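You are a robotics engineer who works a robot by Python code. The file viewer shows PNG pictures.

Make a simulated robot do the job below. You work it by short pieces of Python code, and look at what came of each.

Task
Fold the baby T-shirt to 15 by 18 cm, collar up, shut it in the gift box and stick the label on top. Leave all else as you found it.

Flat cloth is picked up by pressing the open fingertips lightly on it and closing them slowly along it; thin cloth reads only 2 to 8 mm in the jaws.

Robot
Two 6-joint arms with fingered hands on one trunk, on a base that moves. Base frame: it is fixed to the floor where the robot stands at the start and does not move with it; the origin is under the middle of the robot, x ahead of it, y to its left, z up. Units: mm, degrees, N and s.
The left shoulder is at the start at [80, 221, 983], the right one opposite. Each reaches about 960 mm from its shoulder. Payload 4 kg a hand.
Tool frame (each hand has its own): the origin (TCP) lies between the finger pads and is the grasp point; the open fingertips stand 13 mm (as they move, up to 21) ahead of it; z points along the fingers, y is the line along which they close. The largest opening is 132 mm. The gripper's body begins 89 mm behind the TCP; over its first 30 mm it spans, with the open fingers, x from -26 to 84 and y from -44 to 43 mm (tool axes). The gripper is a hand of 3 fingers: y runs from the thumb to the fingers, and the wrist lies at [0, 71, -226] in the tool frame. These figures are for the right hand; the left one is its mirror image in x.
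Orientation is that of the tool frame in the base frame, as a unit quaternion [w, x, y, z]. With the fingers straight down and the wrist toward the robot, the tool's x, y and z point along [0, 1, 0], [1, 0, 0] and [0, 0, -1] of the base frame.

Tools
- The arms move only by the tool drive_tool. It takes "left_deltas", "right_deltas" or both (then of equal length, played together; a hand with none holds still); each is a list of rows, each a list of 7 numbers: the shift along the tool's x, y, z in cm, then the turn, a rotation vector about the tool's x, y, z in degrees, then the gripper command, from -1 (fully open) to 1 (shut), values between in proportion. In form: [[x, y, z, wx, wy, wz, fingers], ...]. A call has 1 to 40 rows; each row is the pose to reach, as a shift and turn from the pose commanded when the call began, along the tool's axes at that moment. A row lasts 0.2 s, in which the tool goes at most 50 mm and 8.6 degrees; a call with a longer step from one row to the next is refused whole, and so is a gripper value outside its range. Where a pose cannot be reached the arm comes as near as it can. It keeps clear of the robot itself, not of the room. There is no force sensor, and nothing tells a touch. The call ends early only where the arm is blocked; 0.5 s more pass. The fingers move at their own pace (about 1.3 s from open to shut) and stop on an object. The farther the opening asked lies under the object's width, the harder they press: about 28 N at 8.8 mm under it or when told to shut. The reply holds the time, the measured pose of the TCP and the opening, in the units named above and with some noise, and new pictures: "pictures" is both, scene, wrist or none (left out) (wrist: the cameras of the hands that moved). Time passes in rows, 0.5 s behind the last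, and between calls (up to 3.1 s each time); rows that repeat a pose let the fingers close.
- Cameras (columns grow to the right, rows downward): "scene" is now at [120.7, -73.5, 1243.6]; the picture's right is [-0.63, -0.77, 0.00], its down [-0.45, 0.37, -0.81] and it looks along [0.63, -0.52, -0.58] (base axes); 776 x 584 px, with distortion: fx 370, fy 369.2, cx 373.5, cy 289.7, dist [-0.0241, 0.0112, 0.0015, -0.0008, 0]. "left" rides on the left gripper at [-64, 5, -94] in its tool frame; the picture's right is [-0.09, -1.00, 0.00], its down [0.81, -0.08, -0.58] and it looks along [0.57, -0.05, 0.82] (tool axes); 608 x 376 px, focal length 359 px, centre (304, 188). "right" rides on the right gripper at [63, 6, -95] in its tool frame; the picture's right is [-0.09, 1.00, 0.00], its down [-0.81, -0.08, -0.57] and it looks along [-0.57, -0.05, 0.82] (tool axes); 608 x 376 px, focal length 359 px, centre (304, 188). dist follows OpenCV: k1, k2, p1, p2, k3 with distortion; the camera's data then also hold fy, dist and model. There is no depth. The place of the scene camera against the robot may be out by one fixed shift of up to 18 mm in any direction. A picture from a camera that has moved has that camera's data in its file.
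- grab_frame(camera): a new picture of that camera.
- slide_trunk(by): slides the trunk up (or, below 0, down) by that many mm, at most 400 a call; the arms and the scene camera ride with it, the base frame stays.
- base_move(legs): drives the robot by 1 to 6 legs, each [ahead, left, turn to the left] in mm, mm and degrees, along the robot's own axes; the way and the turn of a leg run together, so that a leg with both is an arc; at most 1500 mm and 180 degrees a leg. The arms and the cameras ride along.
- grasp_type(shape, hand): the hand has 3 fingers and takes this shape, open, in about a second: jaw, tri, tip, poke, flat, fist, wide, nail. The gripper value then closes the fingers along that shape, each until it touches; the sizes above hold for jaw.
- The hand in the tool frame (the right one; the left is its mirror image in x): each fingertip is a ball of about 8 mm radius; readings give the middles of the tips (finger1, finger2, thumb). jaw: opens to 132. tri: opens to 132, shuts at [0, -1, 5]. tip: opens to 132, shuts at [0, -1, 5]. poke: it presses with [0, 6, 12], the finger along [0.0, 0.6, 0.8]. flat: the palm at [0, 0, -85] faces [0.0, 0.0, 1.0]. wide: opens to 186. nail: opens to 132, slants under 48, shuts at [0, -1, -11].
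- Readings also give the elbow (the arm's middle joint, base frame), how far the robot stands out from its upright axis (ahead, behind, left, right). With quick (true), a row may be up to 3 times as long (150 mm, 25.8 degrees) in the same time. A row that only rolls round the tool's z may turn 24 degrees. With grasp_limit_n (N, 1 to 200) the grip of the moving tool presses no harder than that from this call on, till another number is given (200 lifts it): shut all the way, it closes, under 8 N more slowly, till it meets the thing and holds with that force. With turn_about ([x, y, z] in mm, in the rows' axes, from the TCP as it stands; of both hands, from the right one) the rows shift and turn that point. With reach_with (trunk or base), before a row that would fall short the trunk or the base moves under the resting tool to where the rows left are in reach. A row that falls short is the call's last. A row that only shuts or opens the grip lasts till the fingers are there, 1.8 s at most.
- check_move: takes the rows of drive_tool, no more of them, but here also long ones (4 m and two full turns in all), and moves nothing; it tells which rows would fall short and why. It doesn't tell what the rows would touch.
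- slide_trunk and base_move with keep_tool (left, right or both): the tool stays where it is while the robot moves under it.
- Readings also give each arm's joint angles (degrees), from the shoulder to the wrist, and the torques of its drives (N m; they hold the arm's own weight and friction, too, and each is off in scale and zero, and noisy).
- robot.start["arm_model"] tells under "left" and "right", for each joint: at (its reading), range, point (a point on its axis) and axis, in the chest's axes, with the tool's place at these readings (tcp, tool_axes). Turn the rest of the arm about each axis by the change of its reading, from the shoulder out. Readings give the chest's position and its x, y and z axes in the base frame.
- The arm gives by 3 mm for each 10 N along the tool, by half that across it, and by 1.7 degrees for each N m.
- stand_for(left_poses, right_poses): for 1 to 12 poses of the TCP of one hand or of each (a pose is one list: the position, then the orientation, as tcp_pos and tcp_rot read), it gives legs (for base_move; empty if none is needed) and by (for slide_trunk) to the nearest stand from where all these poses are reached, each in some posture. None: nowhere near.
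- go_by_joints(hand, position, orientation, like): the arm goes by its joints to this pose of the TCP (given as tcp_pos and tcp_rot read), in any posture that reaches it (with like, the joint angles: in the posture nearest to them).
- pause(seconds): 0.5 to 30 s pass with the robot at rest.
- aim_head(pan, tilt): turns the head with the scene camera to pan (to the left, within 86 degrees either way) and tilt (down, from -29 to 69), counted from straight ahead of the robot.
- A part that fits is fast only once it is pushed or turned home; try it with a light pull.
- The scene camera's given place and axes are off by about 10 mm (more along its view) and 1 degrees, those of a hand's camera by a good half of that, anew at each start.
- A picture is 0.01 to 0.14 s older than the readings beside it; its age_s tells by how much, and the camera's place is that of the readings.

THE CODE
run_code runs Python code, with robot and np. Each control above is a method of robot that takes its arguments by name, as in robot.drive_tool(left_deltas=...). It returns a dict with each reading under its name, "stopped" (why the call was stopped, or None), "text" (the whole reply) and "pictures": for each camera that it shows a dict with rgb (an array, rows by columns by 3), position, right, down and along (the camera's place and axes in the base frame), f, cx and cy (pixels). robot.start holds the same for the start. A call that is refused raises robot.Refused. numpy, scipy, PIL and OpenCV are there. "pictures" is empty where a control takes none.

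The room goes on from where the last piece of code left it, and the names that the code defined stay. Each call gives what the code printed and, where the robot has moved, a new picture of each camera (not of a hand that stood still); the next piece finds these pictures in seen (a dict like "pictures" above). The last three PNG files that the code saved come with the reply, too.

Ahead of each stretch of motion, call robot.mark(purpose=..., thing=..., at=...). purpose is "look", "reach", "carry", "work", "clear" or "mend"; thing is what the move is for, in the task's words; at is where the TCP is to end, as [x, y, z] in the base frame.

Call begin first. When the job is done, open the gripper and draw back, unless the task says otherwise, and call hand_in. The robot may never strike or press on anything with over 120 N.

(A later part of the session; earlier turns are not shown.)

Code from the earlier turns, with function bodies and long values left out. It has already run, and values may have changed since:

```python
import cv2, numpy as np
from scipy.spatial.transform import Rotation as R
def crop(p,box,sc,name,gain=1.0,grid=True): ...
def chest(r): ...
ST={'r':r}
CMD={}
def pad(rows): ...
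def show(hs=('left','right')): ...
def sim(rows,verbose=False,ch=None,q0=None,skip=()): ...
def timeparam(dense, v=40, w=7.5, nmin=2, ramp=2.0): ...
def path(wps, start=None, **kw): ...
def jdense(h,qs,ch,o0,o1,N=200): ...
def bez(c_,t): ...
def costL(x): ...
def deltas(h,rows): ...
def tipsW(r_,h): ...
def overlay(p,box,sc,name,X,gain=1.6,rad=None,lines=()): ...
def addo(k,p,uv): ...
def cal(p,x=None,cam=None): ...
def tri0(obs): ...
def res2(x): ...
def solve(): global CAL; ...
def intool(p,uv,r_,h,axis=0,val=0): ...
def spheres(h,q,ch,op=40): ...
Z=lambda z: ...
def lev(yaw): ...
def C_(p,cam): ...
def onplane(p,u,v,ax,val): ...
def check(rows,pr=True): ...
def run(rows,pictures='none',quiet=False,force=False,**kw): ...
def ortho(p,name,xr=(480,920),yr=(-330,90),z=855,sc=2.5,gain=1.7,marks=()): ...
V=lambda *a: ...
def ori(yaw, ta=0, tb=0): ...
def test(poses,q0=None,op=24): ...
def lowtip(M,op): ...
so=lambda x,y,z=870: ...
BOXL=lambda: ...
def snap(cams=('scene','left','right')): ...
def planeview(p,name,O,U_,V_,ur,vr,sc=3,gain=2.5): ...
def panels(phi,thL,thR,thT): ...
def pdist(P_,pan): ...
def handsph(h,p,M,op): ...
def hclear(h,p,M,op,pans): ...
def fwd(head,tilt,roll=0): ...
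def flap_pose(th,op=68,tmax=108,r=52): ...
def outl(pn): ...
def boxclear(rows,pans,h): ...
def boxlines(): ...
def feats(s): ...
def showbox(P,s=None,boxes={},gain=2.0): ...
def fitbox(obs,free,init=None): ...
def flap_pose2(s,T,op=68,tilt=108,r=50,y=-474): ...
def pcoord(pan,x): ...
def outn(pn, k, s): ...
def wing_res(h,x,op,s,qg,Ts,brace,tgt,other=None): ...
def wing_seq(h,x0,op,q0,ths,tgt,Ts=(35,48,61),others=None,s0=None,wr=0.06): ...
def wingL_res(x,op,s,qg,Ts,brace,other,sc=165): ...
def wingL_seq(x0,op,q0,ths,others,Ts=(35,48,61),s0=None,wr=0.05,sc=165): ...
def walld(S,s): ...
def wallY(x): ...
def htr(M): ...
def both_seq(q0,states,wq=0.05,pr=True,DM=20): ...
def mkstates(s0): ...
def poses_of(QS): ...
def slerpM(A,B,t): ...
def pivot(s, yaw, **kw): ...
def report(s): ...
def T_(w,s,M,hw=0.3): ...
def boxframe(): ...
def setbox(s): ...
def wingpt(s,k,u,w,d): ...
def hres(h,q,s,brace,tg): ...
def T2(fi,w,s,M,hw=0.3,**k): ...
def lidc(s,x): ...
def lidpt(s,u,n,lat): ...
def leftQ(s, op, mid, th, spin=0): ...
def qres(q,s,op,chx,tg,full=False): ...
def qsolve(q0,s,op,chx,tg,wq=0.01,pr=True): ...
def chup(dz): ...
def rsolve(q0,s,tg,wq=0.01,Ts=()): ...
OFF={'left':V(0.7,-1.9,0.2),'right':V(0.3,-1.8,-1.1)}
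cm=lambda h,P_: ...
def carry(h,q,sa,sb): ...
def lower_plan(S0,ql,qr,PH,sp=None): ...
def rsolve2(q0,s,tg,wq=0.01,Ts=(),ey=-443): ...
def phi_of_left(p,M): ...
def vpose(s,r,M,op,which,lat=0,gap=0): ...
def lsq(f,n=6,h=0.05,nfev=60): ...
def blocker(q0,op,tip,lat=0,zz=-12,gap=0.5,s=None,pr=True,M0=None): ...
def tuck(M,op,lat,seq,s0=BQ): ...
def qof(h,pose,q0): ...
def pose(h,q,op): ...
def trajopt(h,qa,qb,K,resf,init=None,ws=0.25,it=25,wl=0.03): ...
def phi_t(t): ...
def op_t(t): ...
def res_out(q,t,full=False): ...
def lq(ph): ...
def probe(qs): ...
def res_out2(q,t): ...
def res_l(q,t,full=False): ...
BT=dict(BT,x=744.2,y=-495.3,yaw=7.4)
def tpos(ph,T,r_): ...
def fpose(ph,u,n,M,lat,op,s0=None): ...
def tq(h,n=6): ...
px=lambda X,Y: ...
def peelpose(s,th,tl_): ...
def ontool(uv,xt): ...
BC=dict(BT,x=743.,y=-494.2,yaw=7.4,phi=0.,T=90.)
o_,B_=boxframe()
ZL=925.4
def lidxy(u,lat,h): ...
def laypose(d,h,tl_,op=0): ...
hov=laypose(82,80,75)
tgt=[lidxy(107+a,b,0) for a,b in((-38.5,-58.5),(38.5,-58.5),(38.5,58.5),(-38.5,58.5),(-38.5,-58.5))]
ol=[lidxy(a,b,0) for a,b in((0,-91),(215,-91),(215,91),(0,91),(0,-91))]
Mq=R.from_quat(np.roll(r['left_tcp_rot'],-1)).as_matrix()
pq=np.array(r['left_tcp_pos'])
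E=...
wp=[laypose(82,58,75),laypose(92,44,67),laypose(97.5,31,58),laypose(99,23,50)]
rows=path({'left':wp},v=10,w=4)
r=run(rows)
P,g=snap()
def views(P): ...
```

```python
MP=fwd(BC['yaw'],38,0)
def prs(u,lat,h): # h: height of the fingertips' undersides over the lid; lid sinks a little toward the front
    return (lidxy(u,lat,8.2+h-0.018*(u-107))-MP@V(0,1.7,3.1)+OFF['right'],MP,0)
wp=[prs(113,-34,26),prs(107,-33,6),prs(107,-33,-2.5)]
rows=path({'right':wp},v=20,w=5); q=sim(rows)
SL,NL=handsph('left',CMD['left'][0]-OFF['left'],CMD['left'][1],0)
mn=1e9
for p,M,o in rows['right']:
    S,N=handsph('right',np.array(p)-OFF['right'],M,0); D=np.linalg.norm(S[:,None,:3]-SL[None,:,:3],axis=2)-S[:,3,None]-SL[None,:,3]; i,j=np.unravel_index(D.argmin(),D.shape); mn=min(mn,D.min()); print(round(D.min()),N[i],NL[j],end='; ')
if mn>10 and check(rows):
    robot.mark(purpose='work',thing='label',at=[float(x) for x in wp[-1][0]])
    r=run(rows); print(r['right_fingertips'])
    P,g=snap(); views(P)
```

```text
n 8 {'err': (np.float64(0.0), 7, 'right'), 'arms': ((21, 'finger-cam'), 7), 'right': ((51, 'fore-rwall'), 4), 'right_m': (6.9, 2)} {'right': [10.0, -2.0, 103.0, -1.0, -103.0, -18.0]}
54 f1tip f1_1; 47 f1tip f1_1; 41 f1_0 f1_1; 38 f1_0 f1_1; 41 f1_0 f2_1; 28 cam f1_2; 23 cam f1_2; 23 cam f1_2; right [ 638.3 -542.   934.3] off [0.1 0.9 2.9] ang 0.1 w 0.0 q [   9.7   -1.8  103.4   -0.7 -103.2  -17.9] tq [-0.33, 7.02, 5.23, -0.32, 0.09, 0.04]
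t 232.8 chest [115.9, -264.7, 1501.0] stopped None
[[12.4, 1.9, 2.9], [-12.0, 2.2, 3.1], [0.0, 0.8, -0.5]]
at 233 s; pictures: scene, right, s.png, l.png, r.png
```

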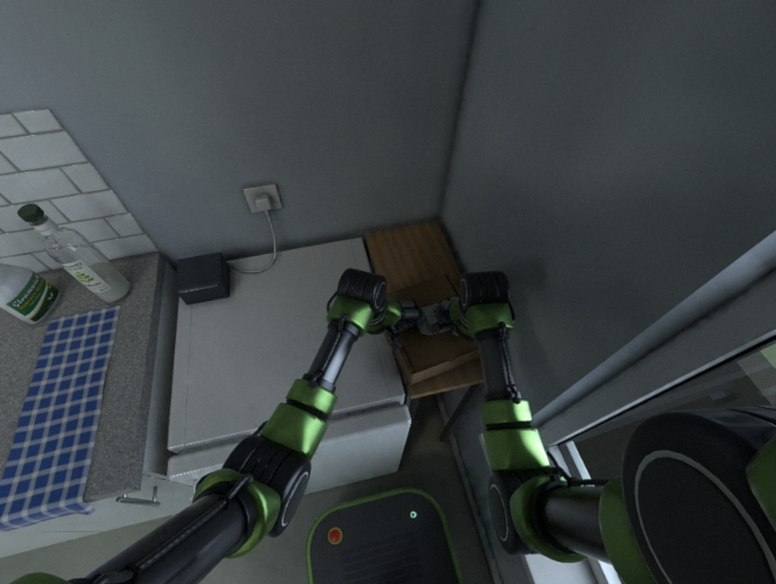

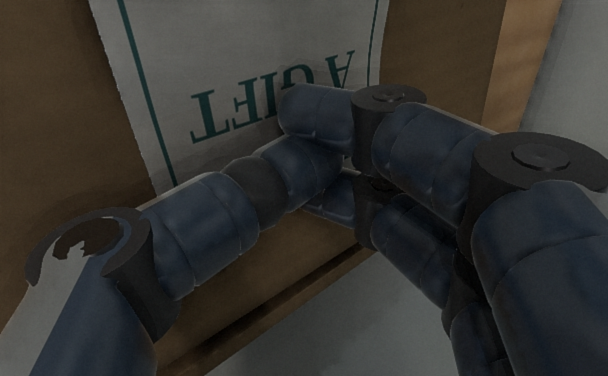

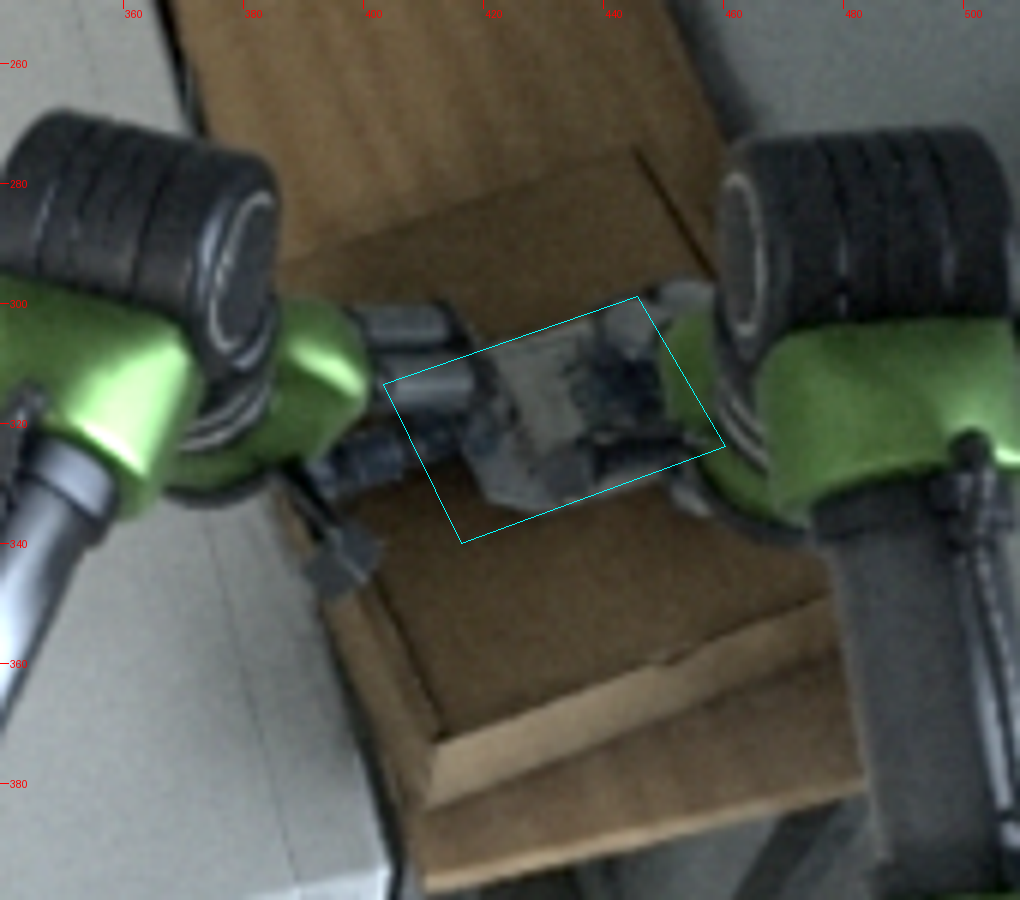

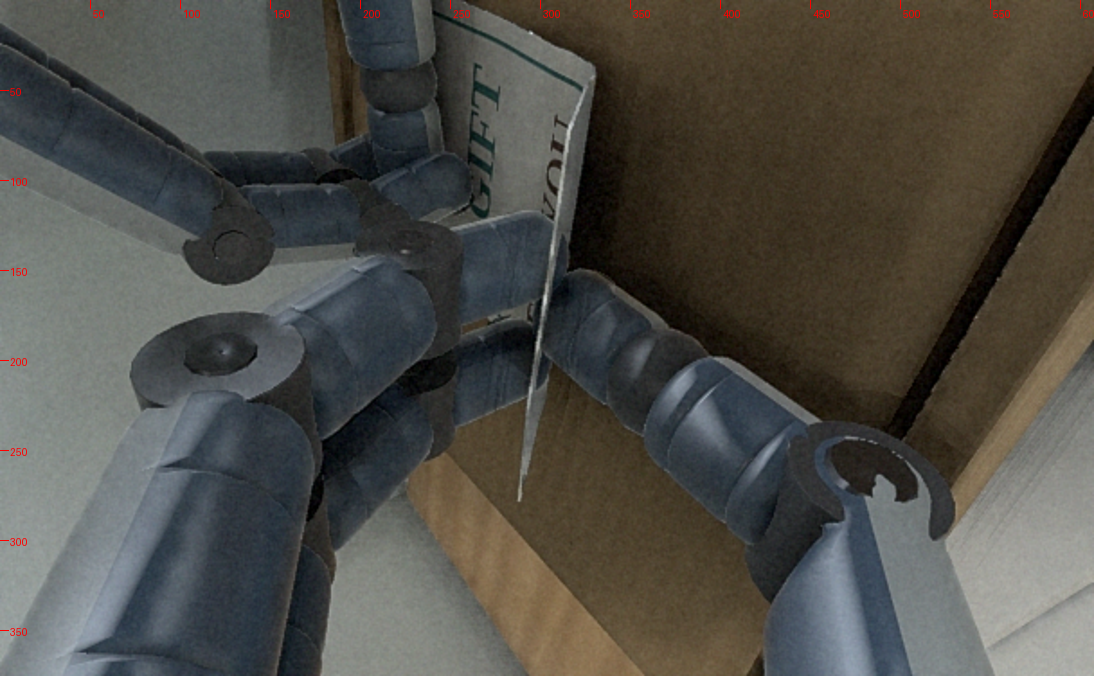

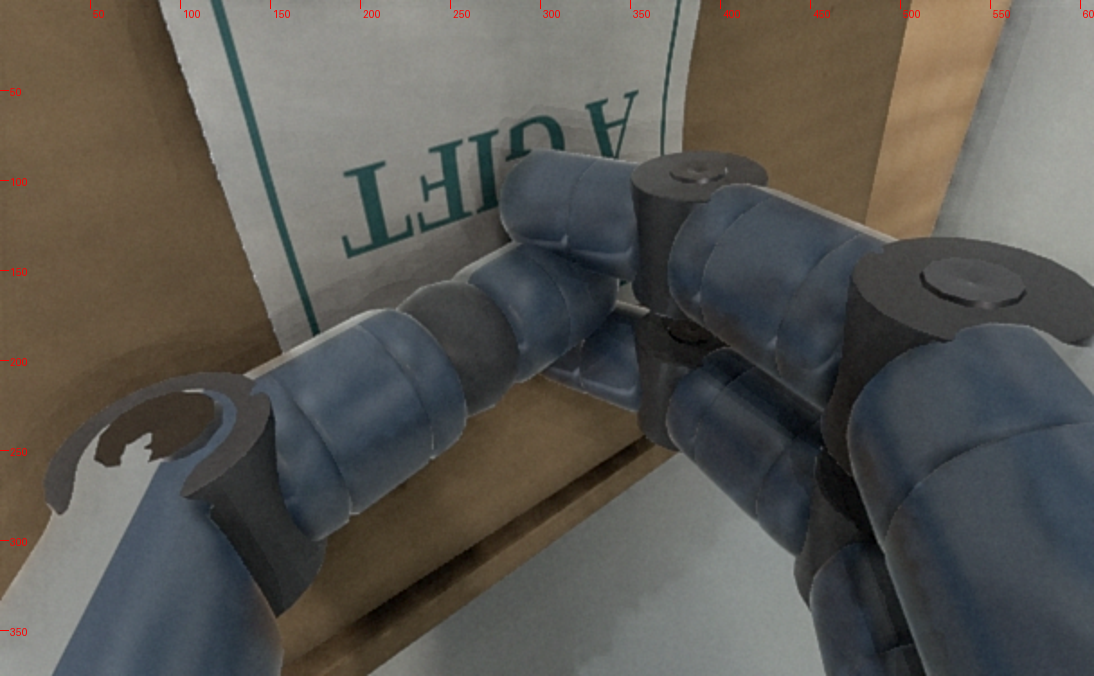

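```python
p0,M0_=CMD['left']; yl=M0_[:,1]; lf=B_[:,1]
first=[(p0+yl*2,M0_,14),(p0+yl*4.5,M0_,16),(p0+yl*6.5+lf*1,M0_,18)]
wp=[(p0+yl*8+lf*38+V(0,0,5),M0_,20),(p0+lf*125+V(-10,0,70),fwd(-72,52,0),44)]
rest=path({'left':wp},start={'left':first[-1]},v=22,w=5)
rows={'left':first+rest['left']}; q=sim(rows)
for p,M,o in rows['left']:
    S,N=handsph('left',np.array(p)-OFF['left'],M,o); i=(S[:,2]-S[:,3]).argmin(); print(round((S[i,2]-S[i,3])-ZL,1),N[i],end='; ')
robot.mark(purpose='clear',thing='label',at=[float(x) for x in wp[-1][0]])
r=run(rows,grasp_limit_n=18)
P,g=snap(); views(P)
```

```text
n 12 {'err': (np.float64(0.0), 11, 'left'), 'arms': ((21, 'finger-cam'), 0), 'left': ((141, 'hand-fridge'), 0), 'left_m': (12.7, 11)} {'left': [-24.0, 5.0, 106.0, 9.0, -102.0, -45.0]}
0.9 th_1; 2.3 th_1; 3.3 th_1; 3.4 th_1; 5.7 th_1; 9.8 th_1; 16.5 th_1; 25.9 th_1; 36.6 th_1; 48.0 th_1; 56.8 th_1; 59.8 th_1; left [ 604.4 -341.1 1021.5] off [-1.4  1.2 -0.1] ang 0.4 w 44.2 q [ -24.1    5.   105.9    9.1 -102.8  -44.7] tq [0.58, 10.28, 7.8, 0.28, 0.23, -0.02]
t 235.9 chest [116.0, -264.1, 1500.9] stopped None
at 236 s; pictures: scene, left, s.png, l.png, r.png
```

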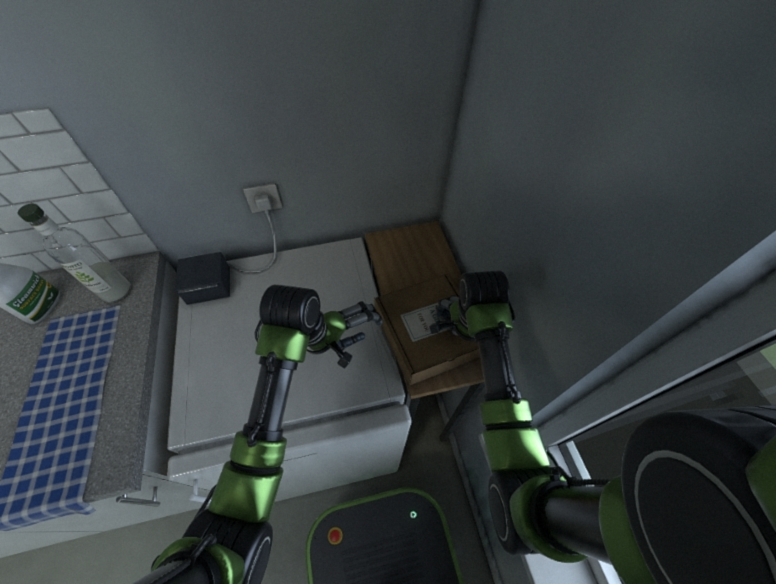

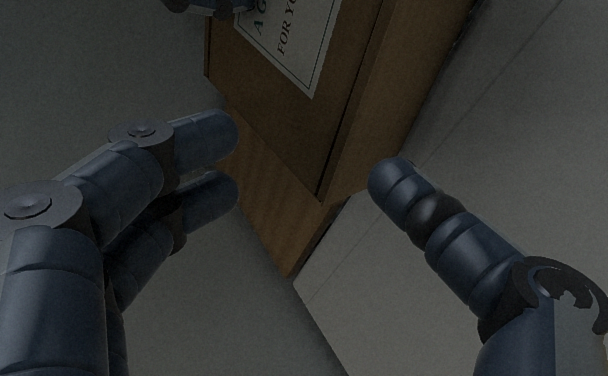

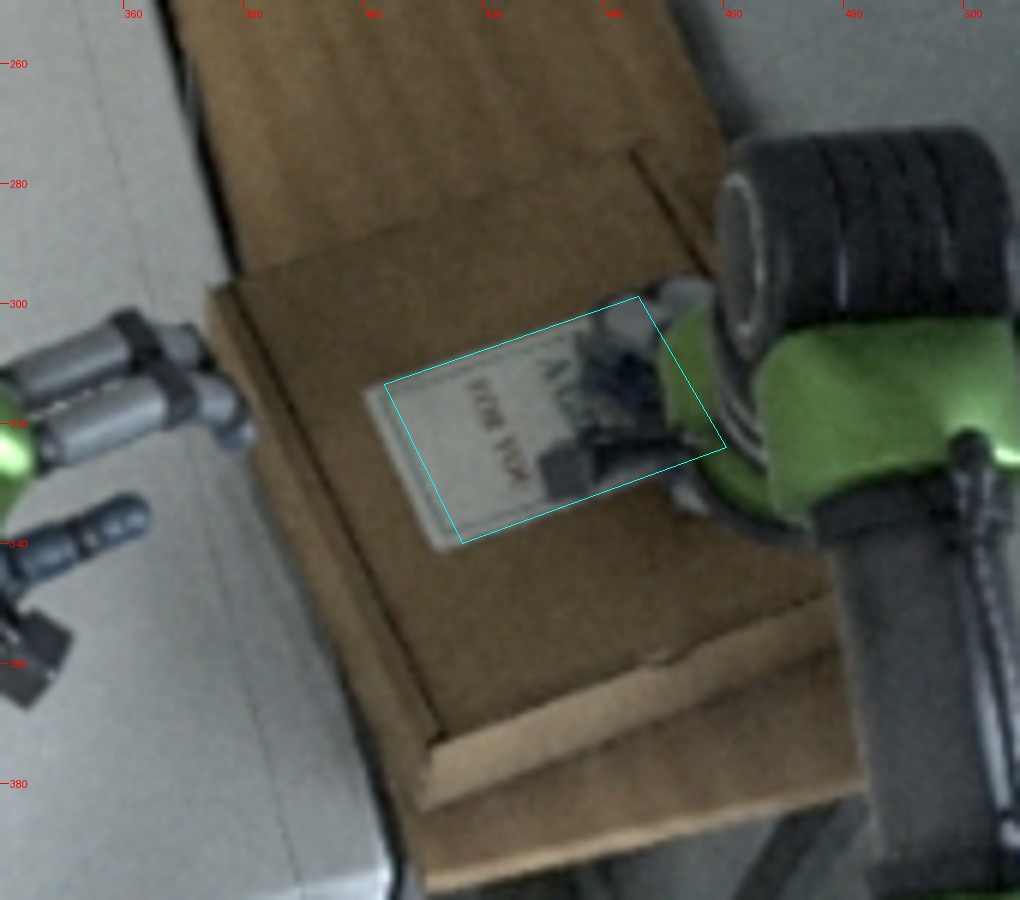

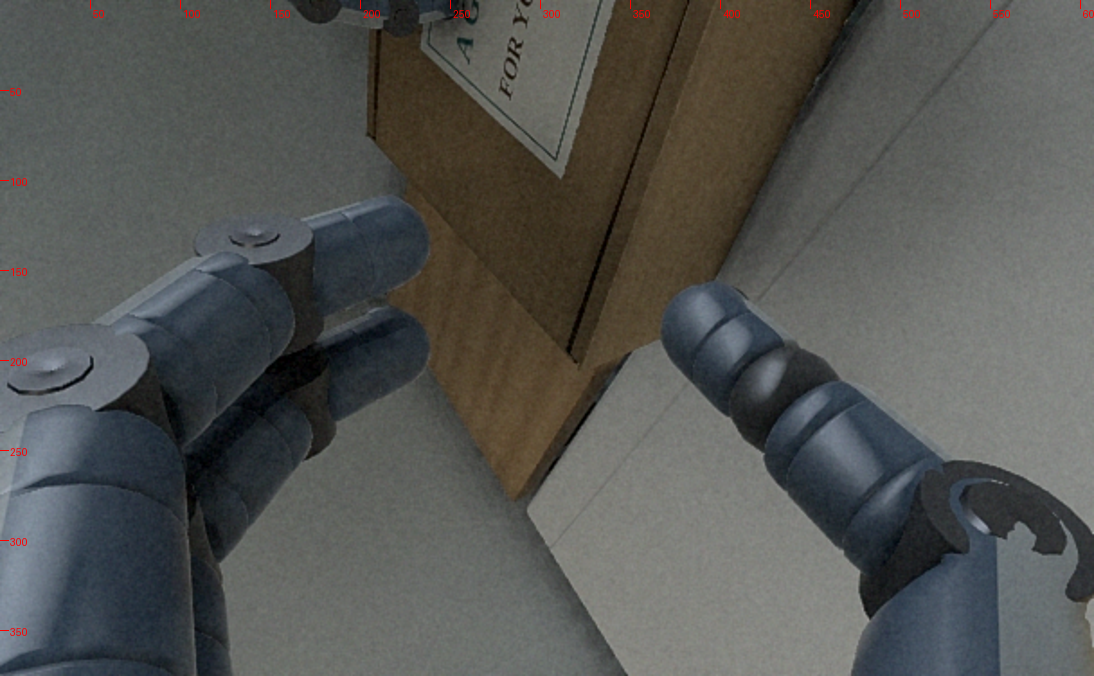

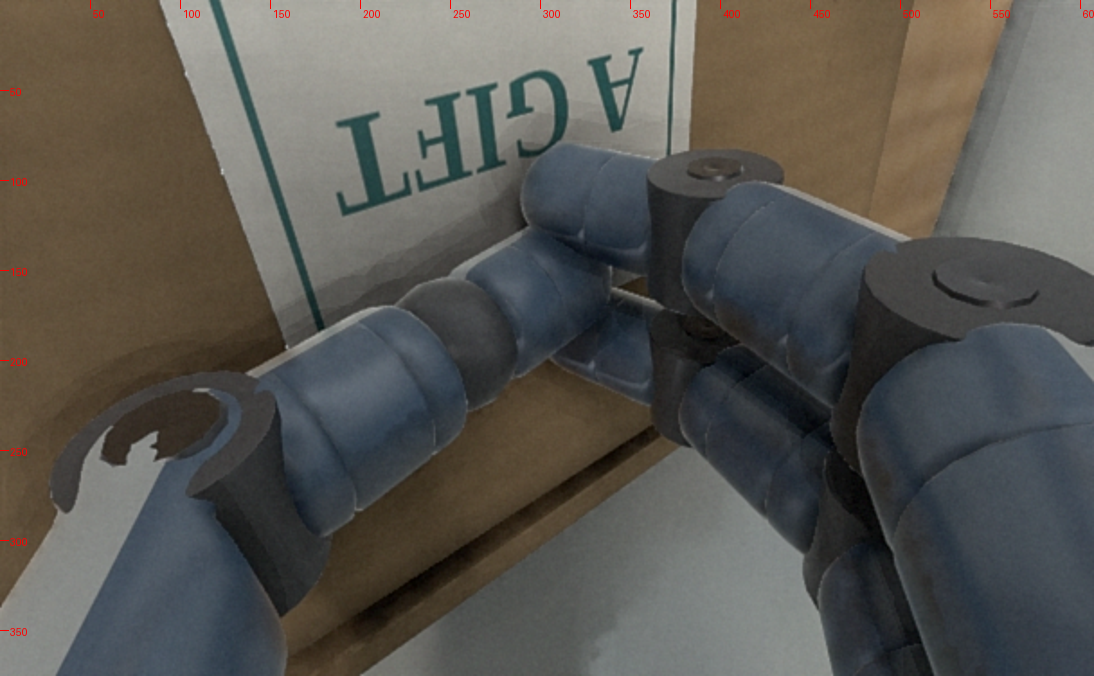

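```python
print(ST['r']['right_fingertips'],np.array(ST['r']['right_tcp_pos'])-CMD['right'][0],ST['r']['right_joint torques'])
g0=P
rows={'right':[prs(107,-33,-4),prs(107,-33,-5.2),prs(107,-33,-5.2),prs(107,-35.5,-5.2),prs(107,-38.5,-5.2),prs(107,-40.5,-5.2)]}
robot.mark(purpose='work',thing='label',at=[float(x) for x in rows['right'][-1][0]])
r=run(rows); print(r['right_fingertips'])
P,g=snap(); views(P)
def labcorner(P):
    c=cal(P['left']); return c
crop(g0['left'],(190,0,400,210),4,'a.png',1.8); crop(P['left'],(190,0,400,210),4,'b.png',1.8); crop(P['right'],(0,0,608,376),1.8,'r.png',1.4)
```

```text
[[11.8, 3.7, 6.1], [-11.9, 4.3, 4.7], [0.0, 0.5, 1.4]] [0.5 1.2 2.6] [-0.86, 7.18, -0.01, 5.48, -0.15, -0.33, 0.0]
right [ 639.3 -546.9  933.6] off [0.1 3.5 4.9] ang 0.4 w 0.0 q [  10.7   -1.5  102.8   -0.5 -102.7  -19.2] tq [1.87, 5.16, 3.49, -1.5, -0.33, 0.42]
t 237.7 chest [115.0, -262.6, 1500.9] stopped None
[[12.7, 4.7, 4.6], [-11.9, 4.2, 4.9], [-0.7, 0.8, 2.0]]
at 238 s; pictures: scene, right, a.png, b.png, r.png
```

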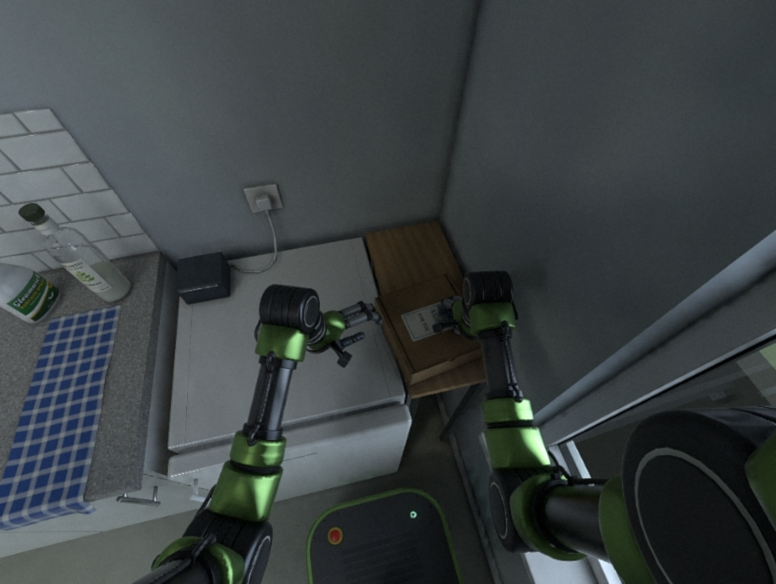

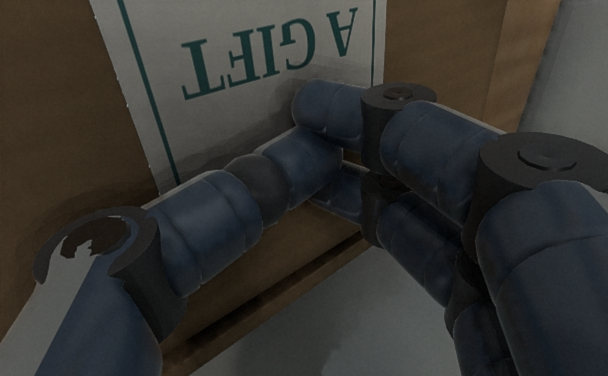

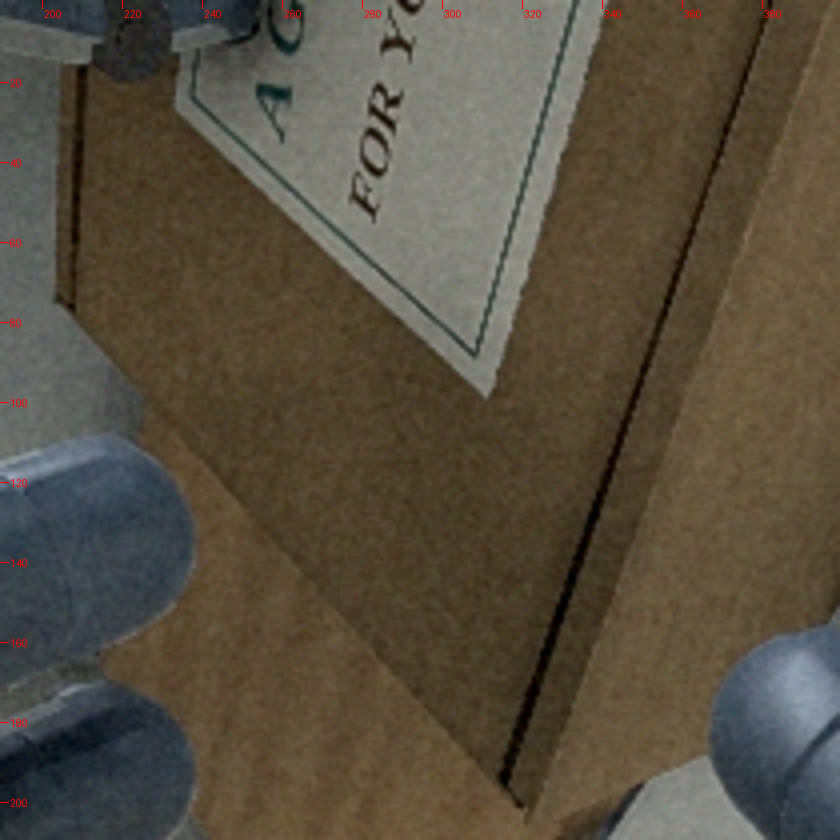

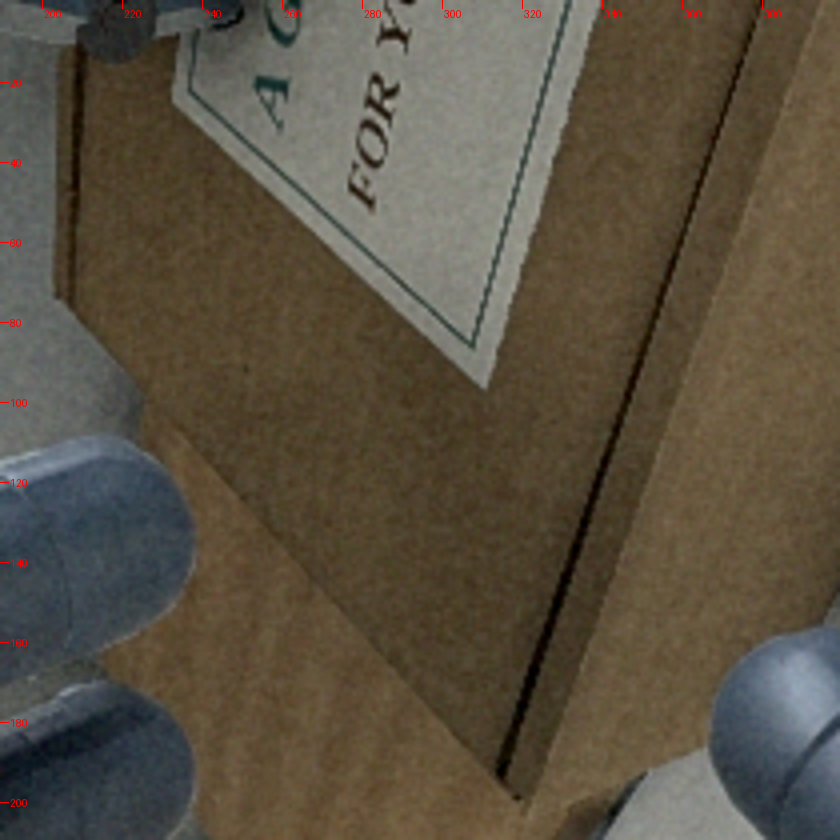

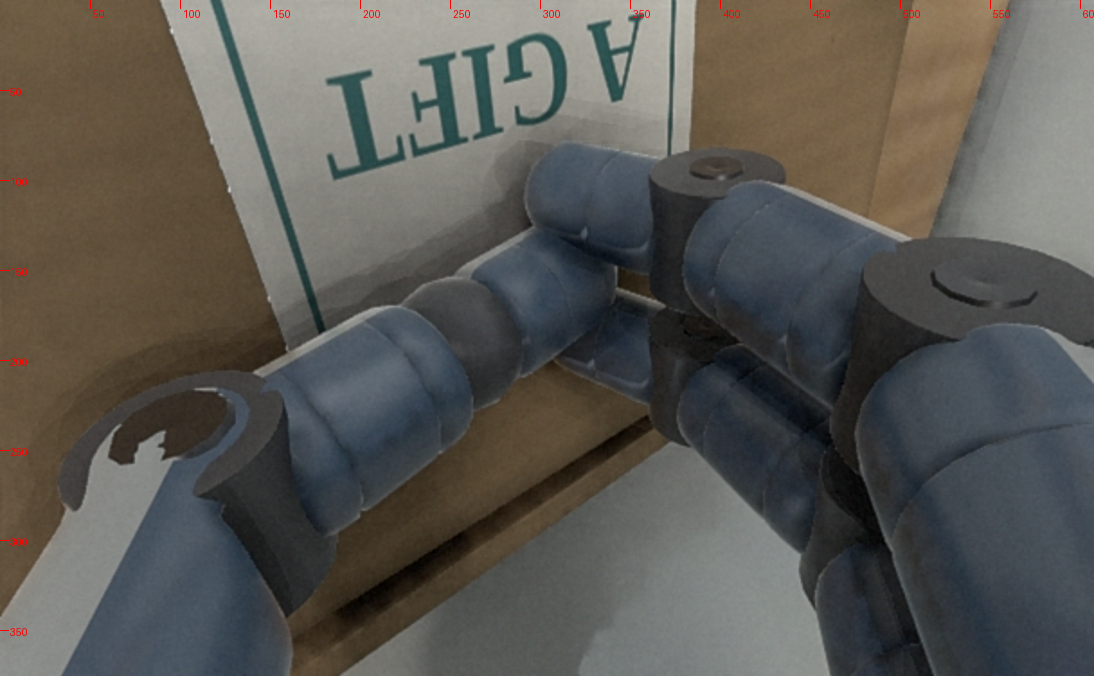

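```python
H=-4.9
pts=[(107,-40.5),(107,51),(121,51),(121,-33),(136,-33),(136,51),(78,51),(78,-33),(93,-33),(93,51)]
rr=[]
for a,b in zip(pts[:-1],pts[1:]):
    a=np.array(a,float); b=np.array(b,float); L=np.linalg.norm(b-a); n=1 if L<20 else int(np.ceil(L/19))+1
    for k in range(1,n+1):
        t=k/n; t=t if n==1 else 0.5*t+0.5*(1-np.cos(np.pi*t))/2
        rr.append(prs(*(a+(b-a)*t),H))
pL=V(545,-170,1075)
rl=path({'left':[(CMD['left'][0]+V(-18,70,22),fwd(-62,54,0),60),(pL,fwd(-42,58,0),80)]},v=40,w=7)['left']
rows={'right':rr[:13],'left':rl}; print(len(rr),len(rl))
q=sim({'right':rr,'left':rl}); print(check({'right':rr,'left':rl}))
rows={'right':rr[:6],'left':rl[:6]} if len(rl)<=6 else {'right':rr[:6]+[rr[5]]*(len(rl)-6),'left':rl}
print(len(rows['right']))
```

```text
38 7
n 38 {'err': (np.float64(0.0), 37, 'right'), 'arms': ((102, 'finger-cam'), 0), 'left': ((209, 'hand-fridge'), 0), 'left_m': (10.6, 2), 'right': ((49, 'fore-rwall'), 13), 'right_m': (12.4, 3)} {'right': [-3.0, -2.0, 102.0, -0.0, -103.0, -5.0], 'left': [-5.0, -19.0, 136.0, 11.0, -102.0, -32.0]}
True
7
at 238 s; pictures: scene
```

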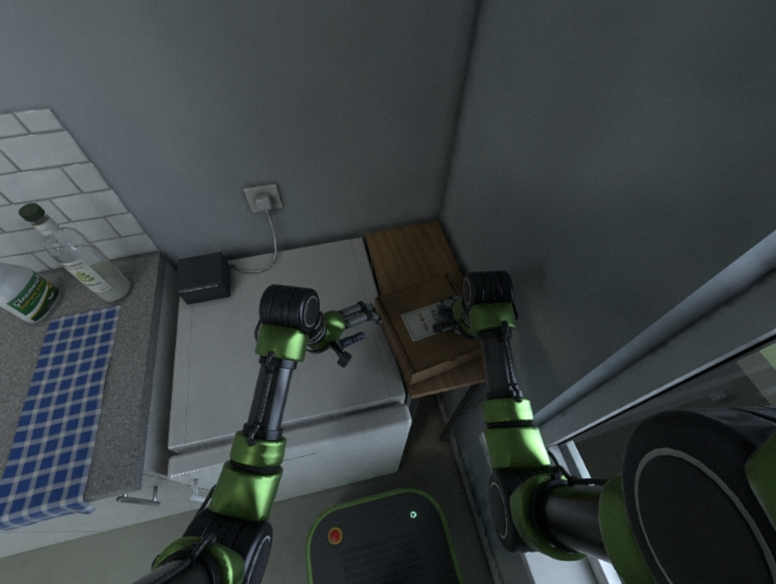

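```python
first=[prs(107,-40.5+91.5*(0.5*t+0.25*(1-np.cos(np.pi*t))),H) for t in np.arange(1,8)/7]
robot.mark(purpose='work',thing='label',at=[float(x) for x in first[-1][0]])
r=run({'right':first,'left':rl})
P,g=snap(('scene','right'))
tgt2=[lidxy(107+a,b+9,0) for a,b in((-38.5,-58.5),(38.5,-58.5),(38.5,58.5),(-38.5,58.5),(-38.5,-58.5))]
overlay(cal(P['scene']),(340,250,510,400),6,'s.png',[],gain=1.8,lines=[tgt2,ol]); crop(P['right'],(0,0,608,376),1.8,'r.png',1.4)
```

```text
right [ 627.6 -460.   933.6] off [ 0.2 -0.4  4.6] ang 0.5 w 0.0 q [  -3.3   -4.3  105.7   -0.4 -102.9   -4.7] tq [-2.5, 3.48, 3.43, 0.74, -0.81, -0.39]
left [ 543.9 -168.9 1074.1] off [-1.1  1.1 -0.9] ang 0.3 w 77.5 q [  -4.8  -19.4  136.1   10.6 -101.8  -32.9] tq [-0.14, 2.87, 7.19, 0.2, 0.5, 0.04]
t 240.3 chest [114.2, -264.0, 1500.8] stopped None
at 240 s; pictures: scene, right, left, s.png, r.png
```

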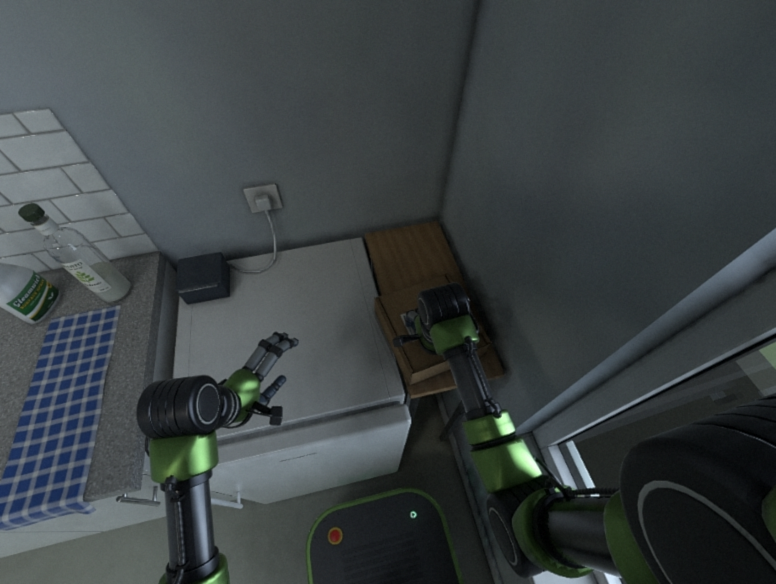

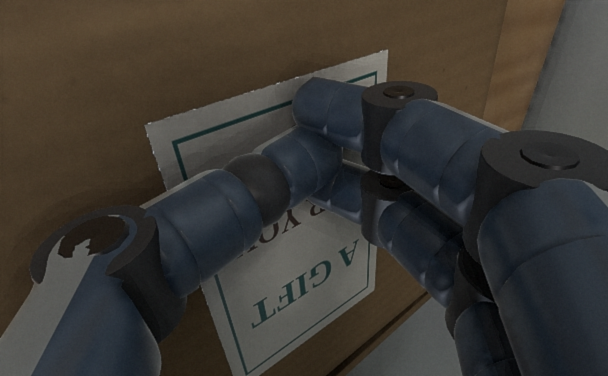

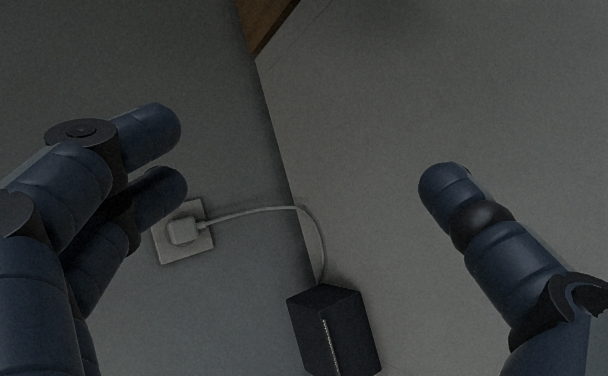

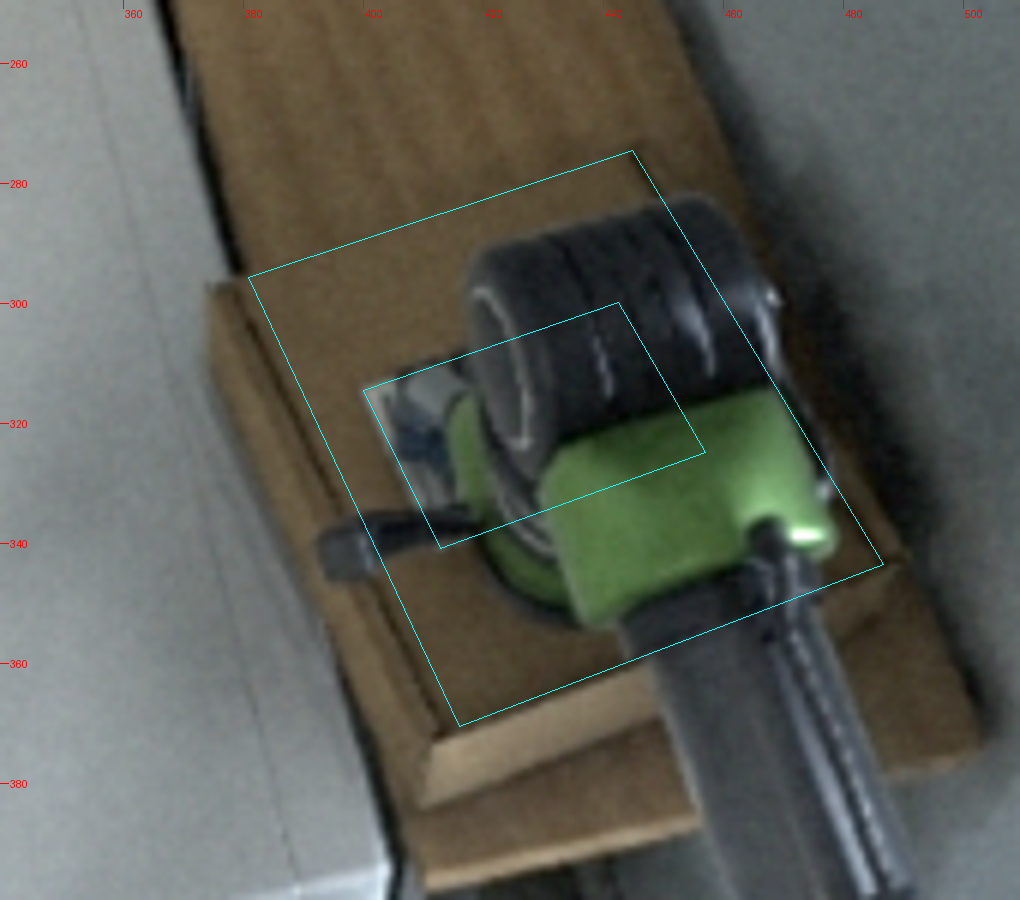

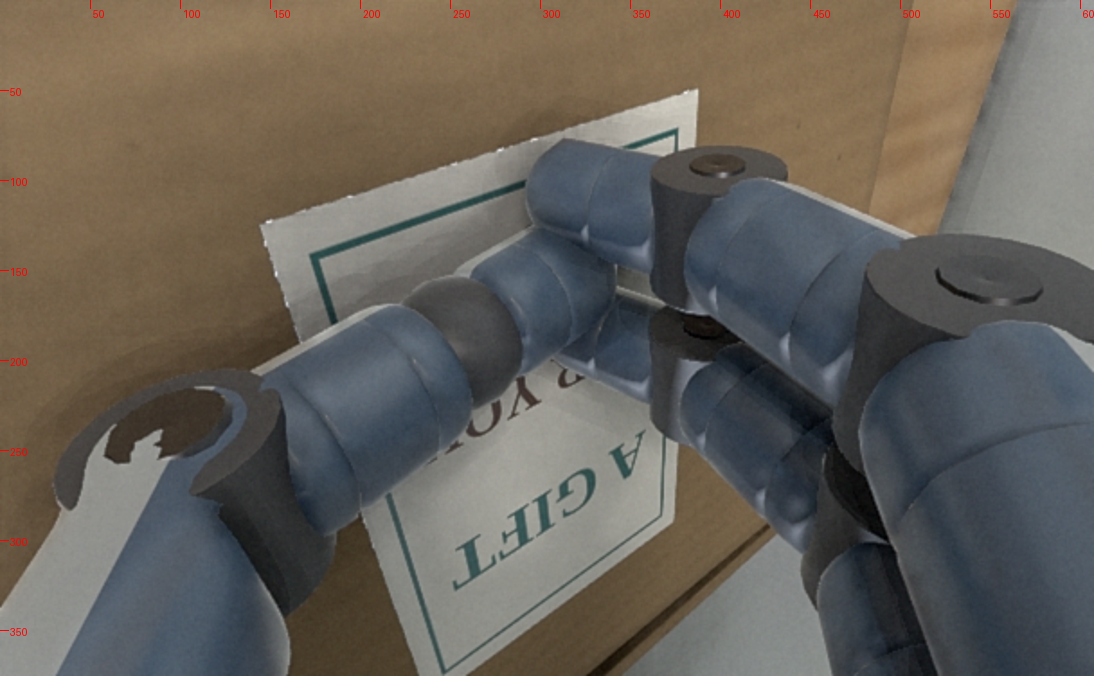

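```python
rest=rr[6:]; print(rr[5][0]-CMD['right'][0],len(rest))
e0=rest[-1]
back=[(e0[0]+V(-3,0,30),MP,0),(V(560,-490,1020),fwd(0,48,0),50),(V(485,-530,1045),fwd(-10,60,0),80)]
rb=path({'right':back},start={'right':e0},v=32,w=6)
q=sim({'right':rest}); sim(rb,q0=q)
for p,M,o in rb['right']:
    S,N=handsph('right',np.array(p)-OFF['right'],M,o); print(round((S[:,2]-S[:,3]).min()-ZL),end=' ')
robot.mark(purpose='work',thing='label',at=[float(x) for x in e0[0]])
r=run({'right':rest})
g=robot.grab_frame(camera='right'); crop(g['pictures']['right'],(0,0,608,376),1.6,'a.png',1.4)
robot.mark(purpose='clear',thing='gift box',at=[float(x) for x in back[-1][0]])
r=run(rb,grasp_limit_n=200)
P,g=snap()
overlay(cal(P['scene']),(340,250,510,400),6,'s.png',[],gain=1.8,lines=[]); crop(P['right'],(0,0,608,376),1.8,'r.png',1.4)
```

```text
[0. 0. 0.] 32
n 32 {'err': (np.float64(0.0), 31, 'right'), 'arms': ((195, 'finger-cam'), 17), 'right': ((49, 'fore-rwall'), 7), 'right_m': (12.3, 15)} {'right': [-3.0, -2.0, 102.0, -0.0, -103.0, -5.0]}
n 10 {'err': (np.float64(0.0), 9, 'right'), 'arms': ((182, 'finger-cam'), 2), 'right': ((95, 'hand-rwall'), 9), 'right_m': (6.3, 9)} {'right': [6.0, -39.0, 141.0, -1.0, -82.0, 3.0]}
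-5 16 33 45 54 61 66 69 69 68 right [ 642.  -458.1  933.6] off [ 0.7 -0.3  4.4] ang 0.4 w 0.0 q [  -3.5   -2.1  103.5   -0.4 -102.9   -4.5] tq [-2.71, 4.94, 4.58, 0.58, -0.7, -0.34]
t 247.1 chest [114.6, -263.8, 1500.8] stopped None
right [ 484.6 -528.8 1045.7] off [-0.4  1.2  0.7] ang 0.3 w 79.2 q [  5.8 -38.9 141.   -1.3 -82.1   3.2] tq [-1.06, -1.53, 8.03, -0.31, 0.56, 0.1]
t 250.6 chest [114.3, -263.6, 1500.8] stopped None
at 251 s; pictures: scene, right, a.png, s.png, r.png
```

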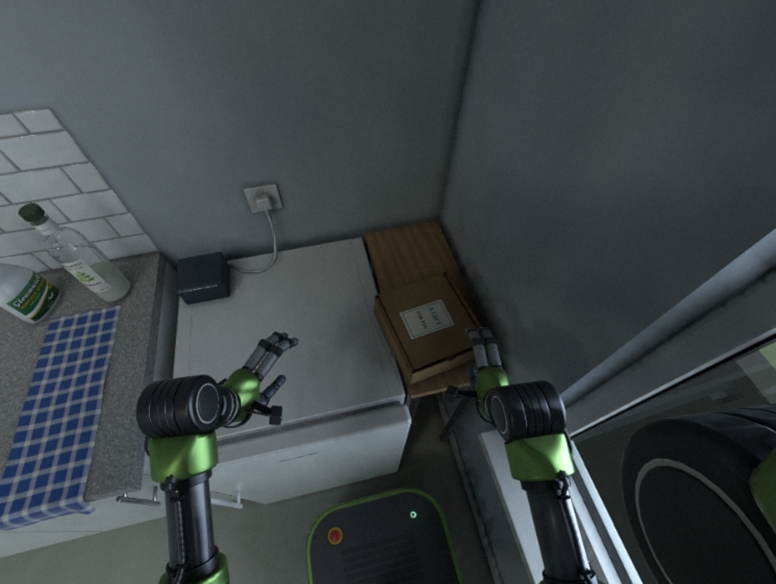

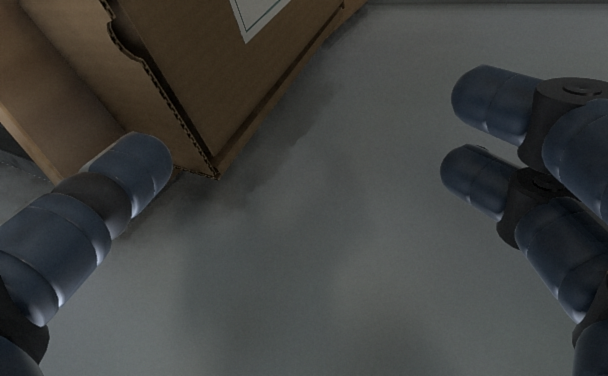

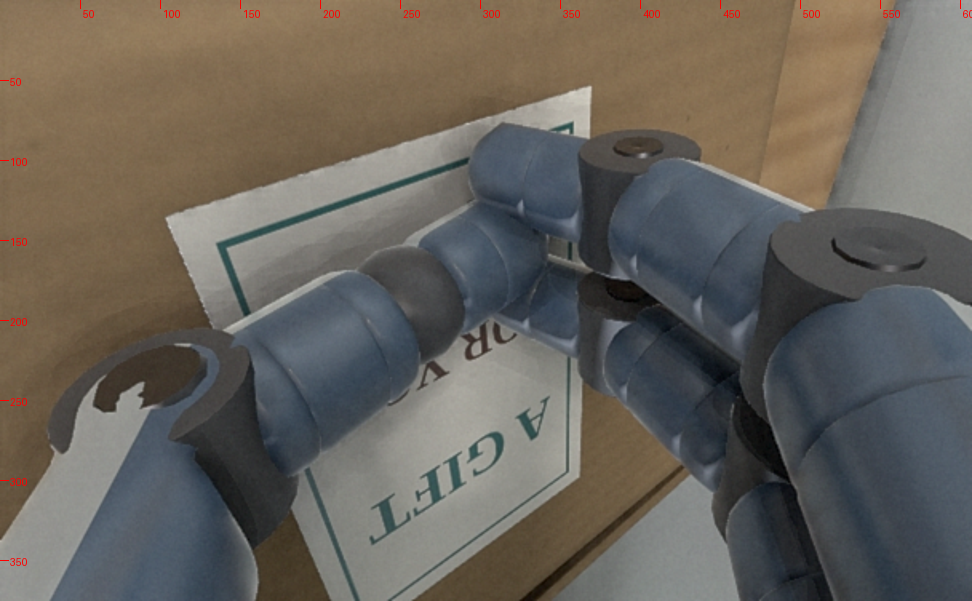

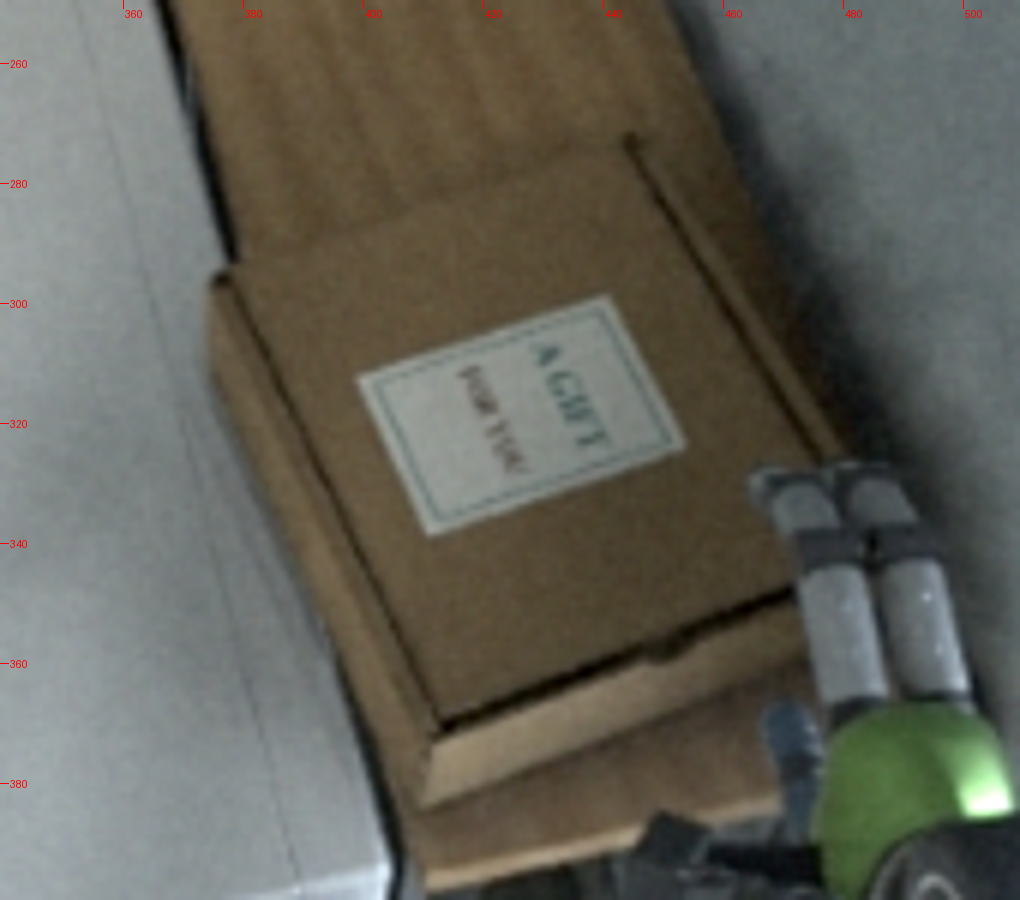

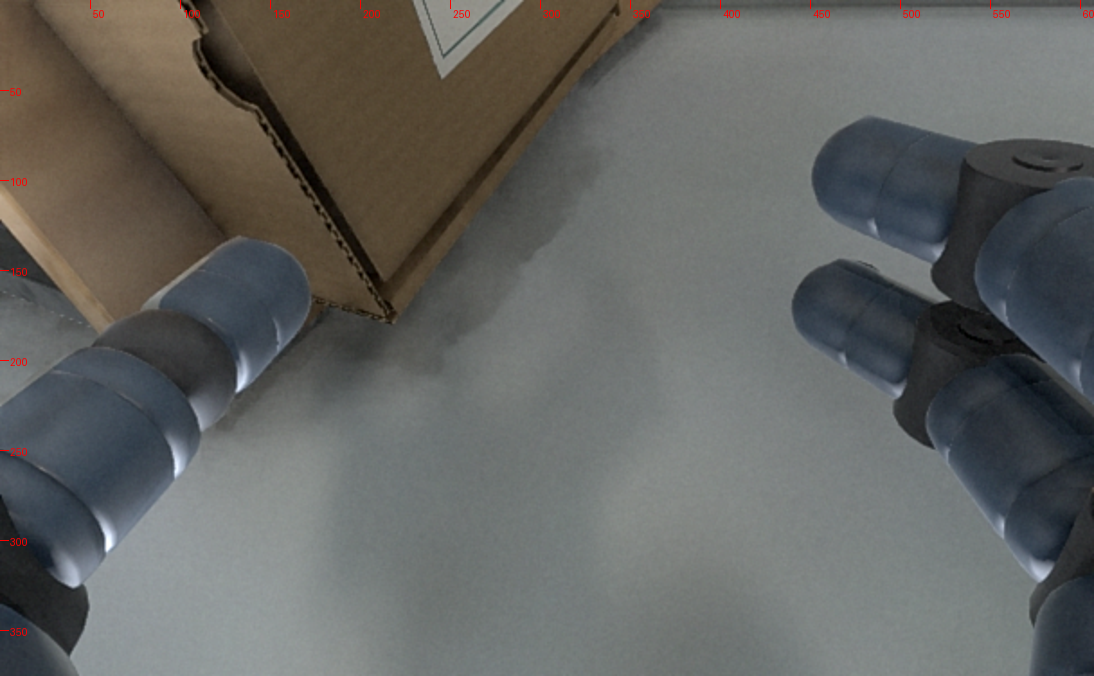

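```python
def avg(cam,n=8):
    Ps=[robot.grab_frame(camera=cam)['pictures'][cam] for _ in range(n)]; p=dict(Ps[-1]); p['rgb']=np.mean([x['rgb'] for x in Ps],0); p['cam']=cam; return p
As=avg('scene'); Ar=avg('right',4)
crop(As,(365,260,500,395),8,'s.png',2.0); crop(Ar,(80,0,380,200),3.6,'r.png',1.9)
crop(As,(365,280,405,320),20,'a.png',2.0)
```

```text
at 251 s; pictures: s.png, r.png, a.png
```

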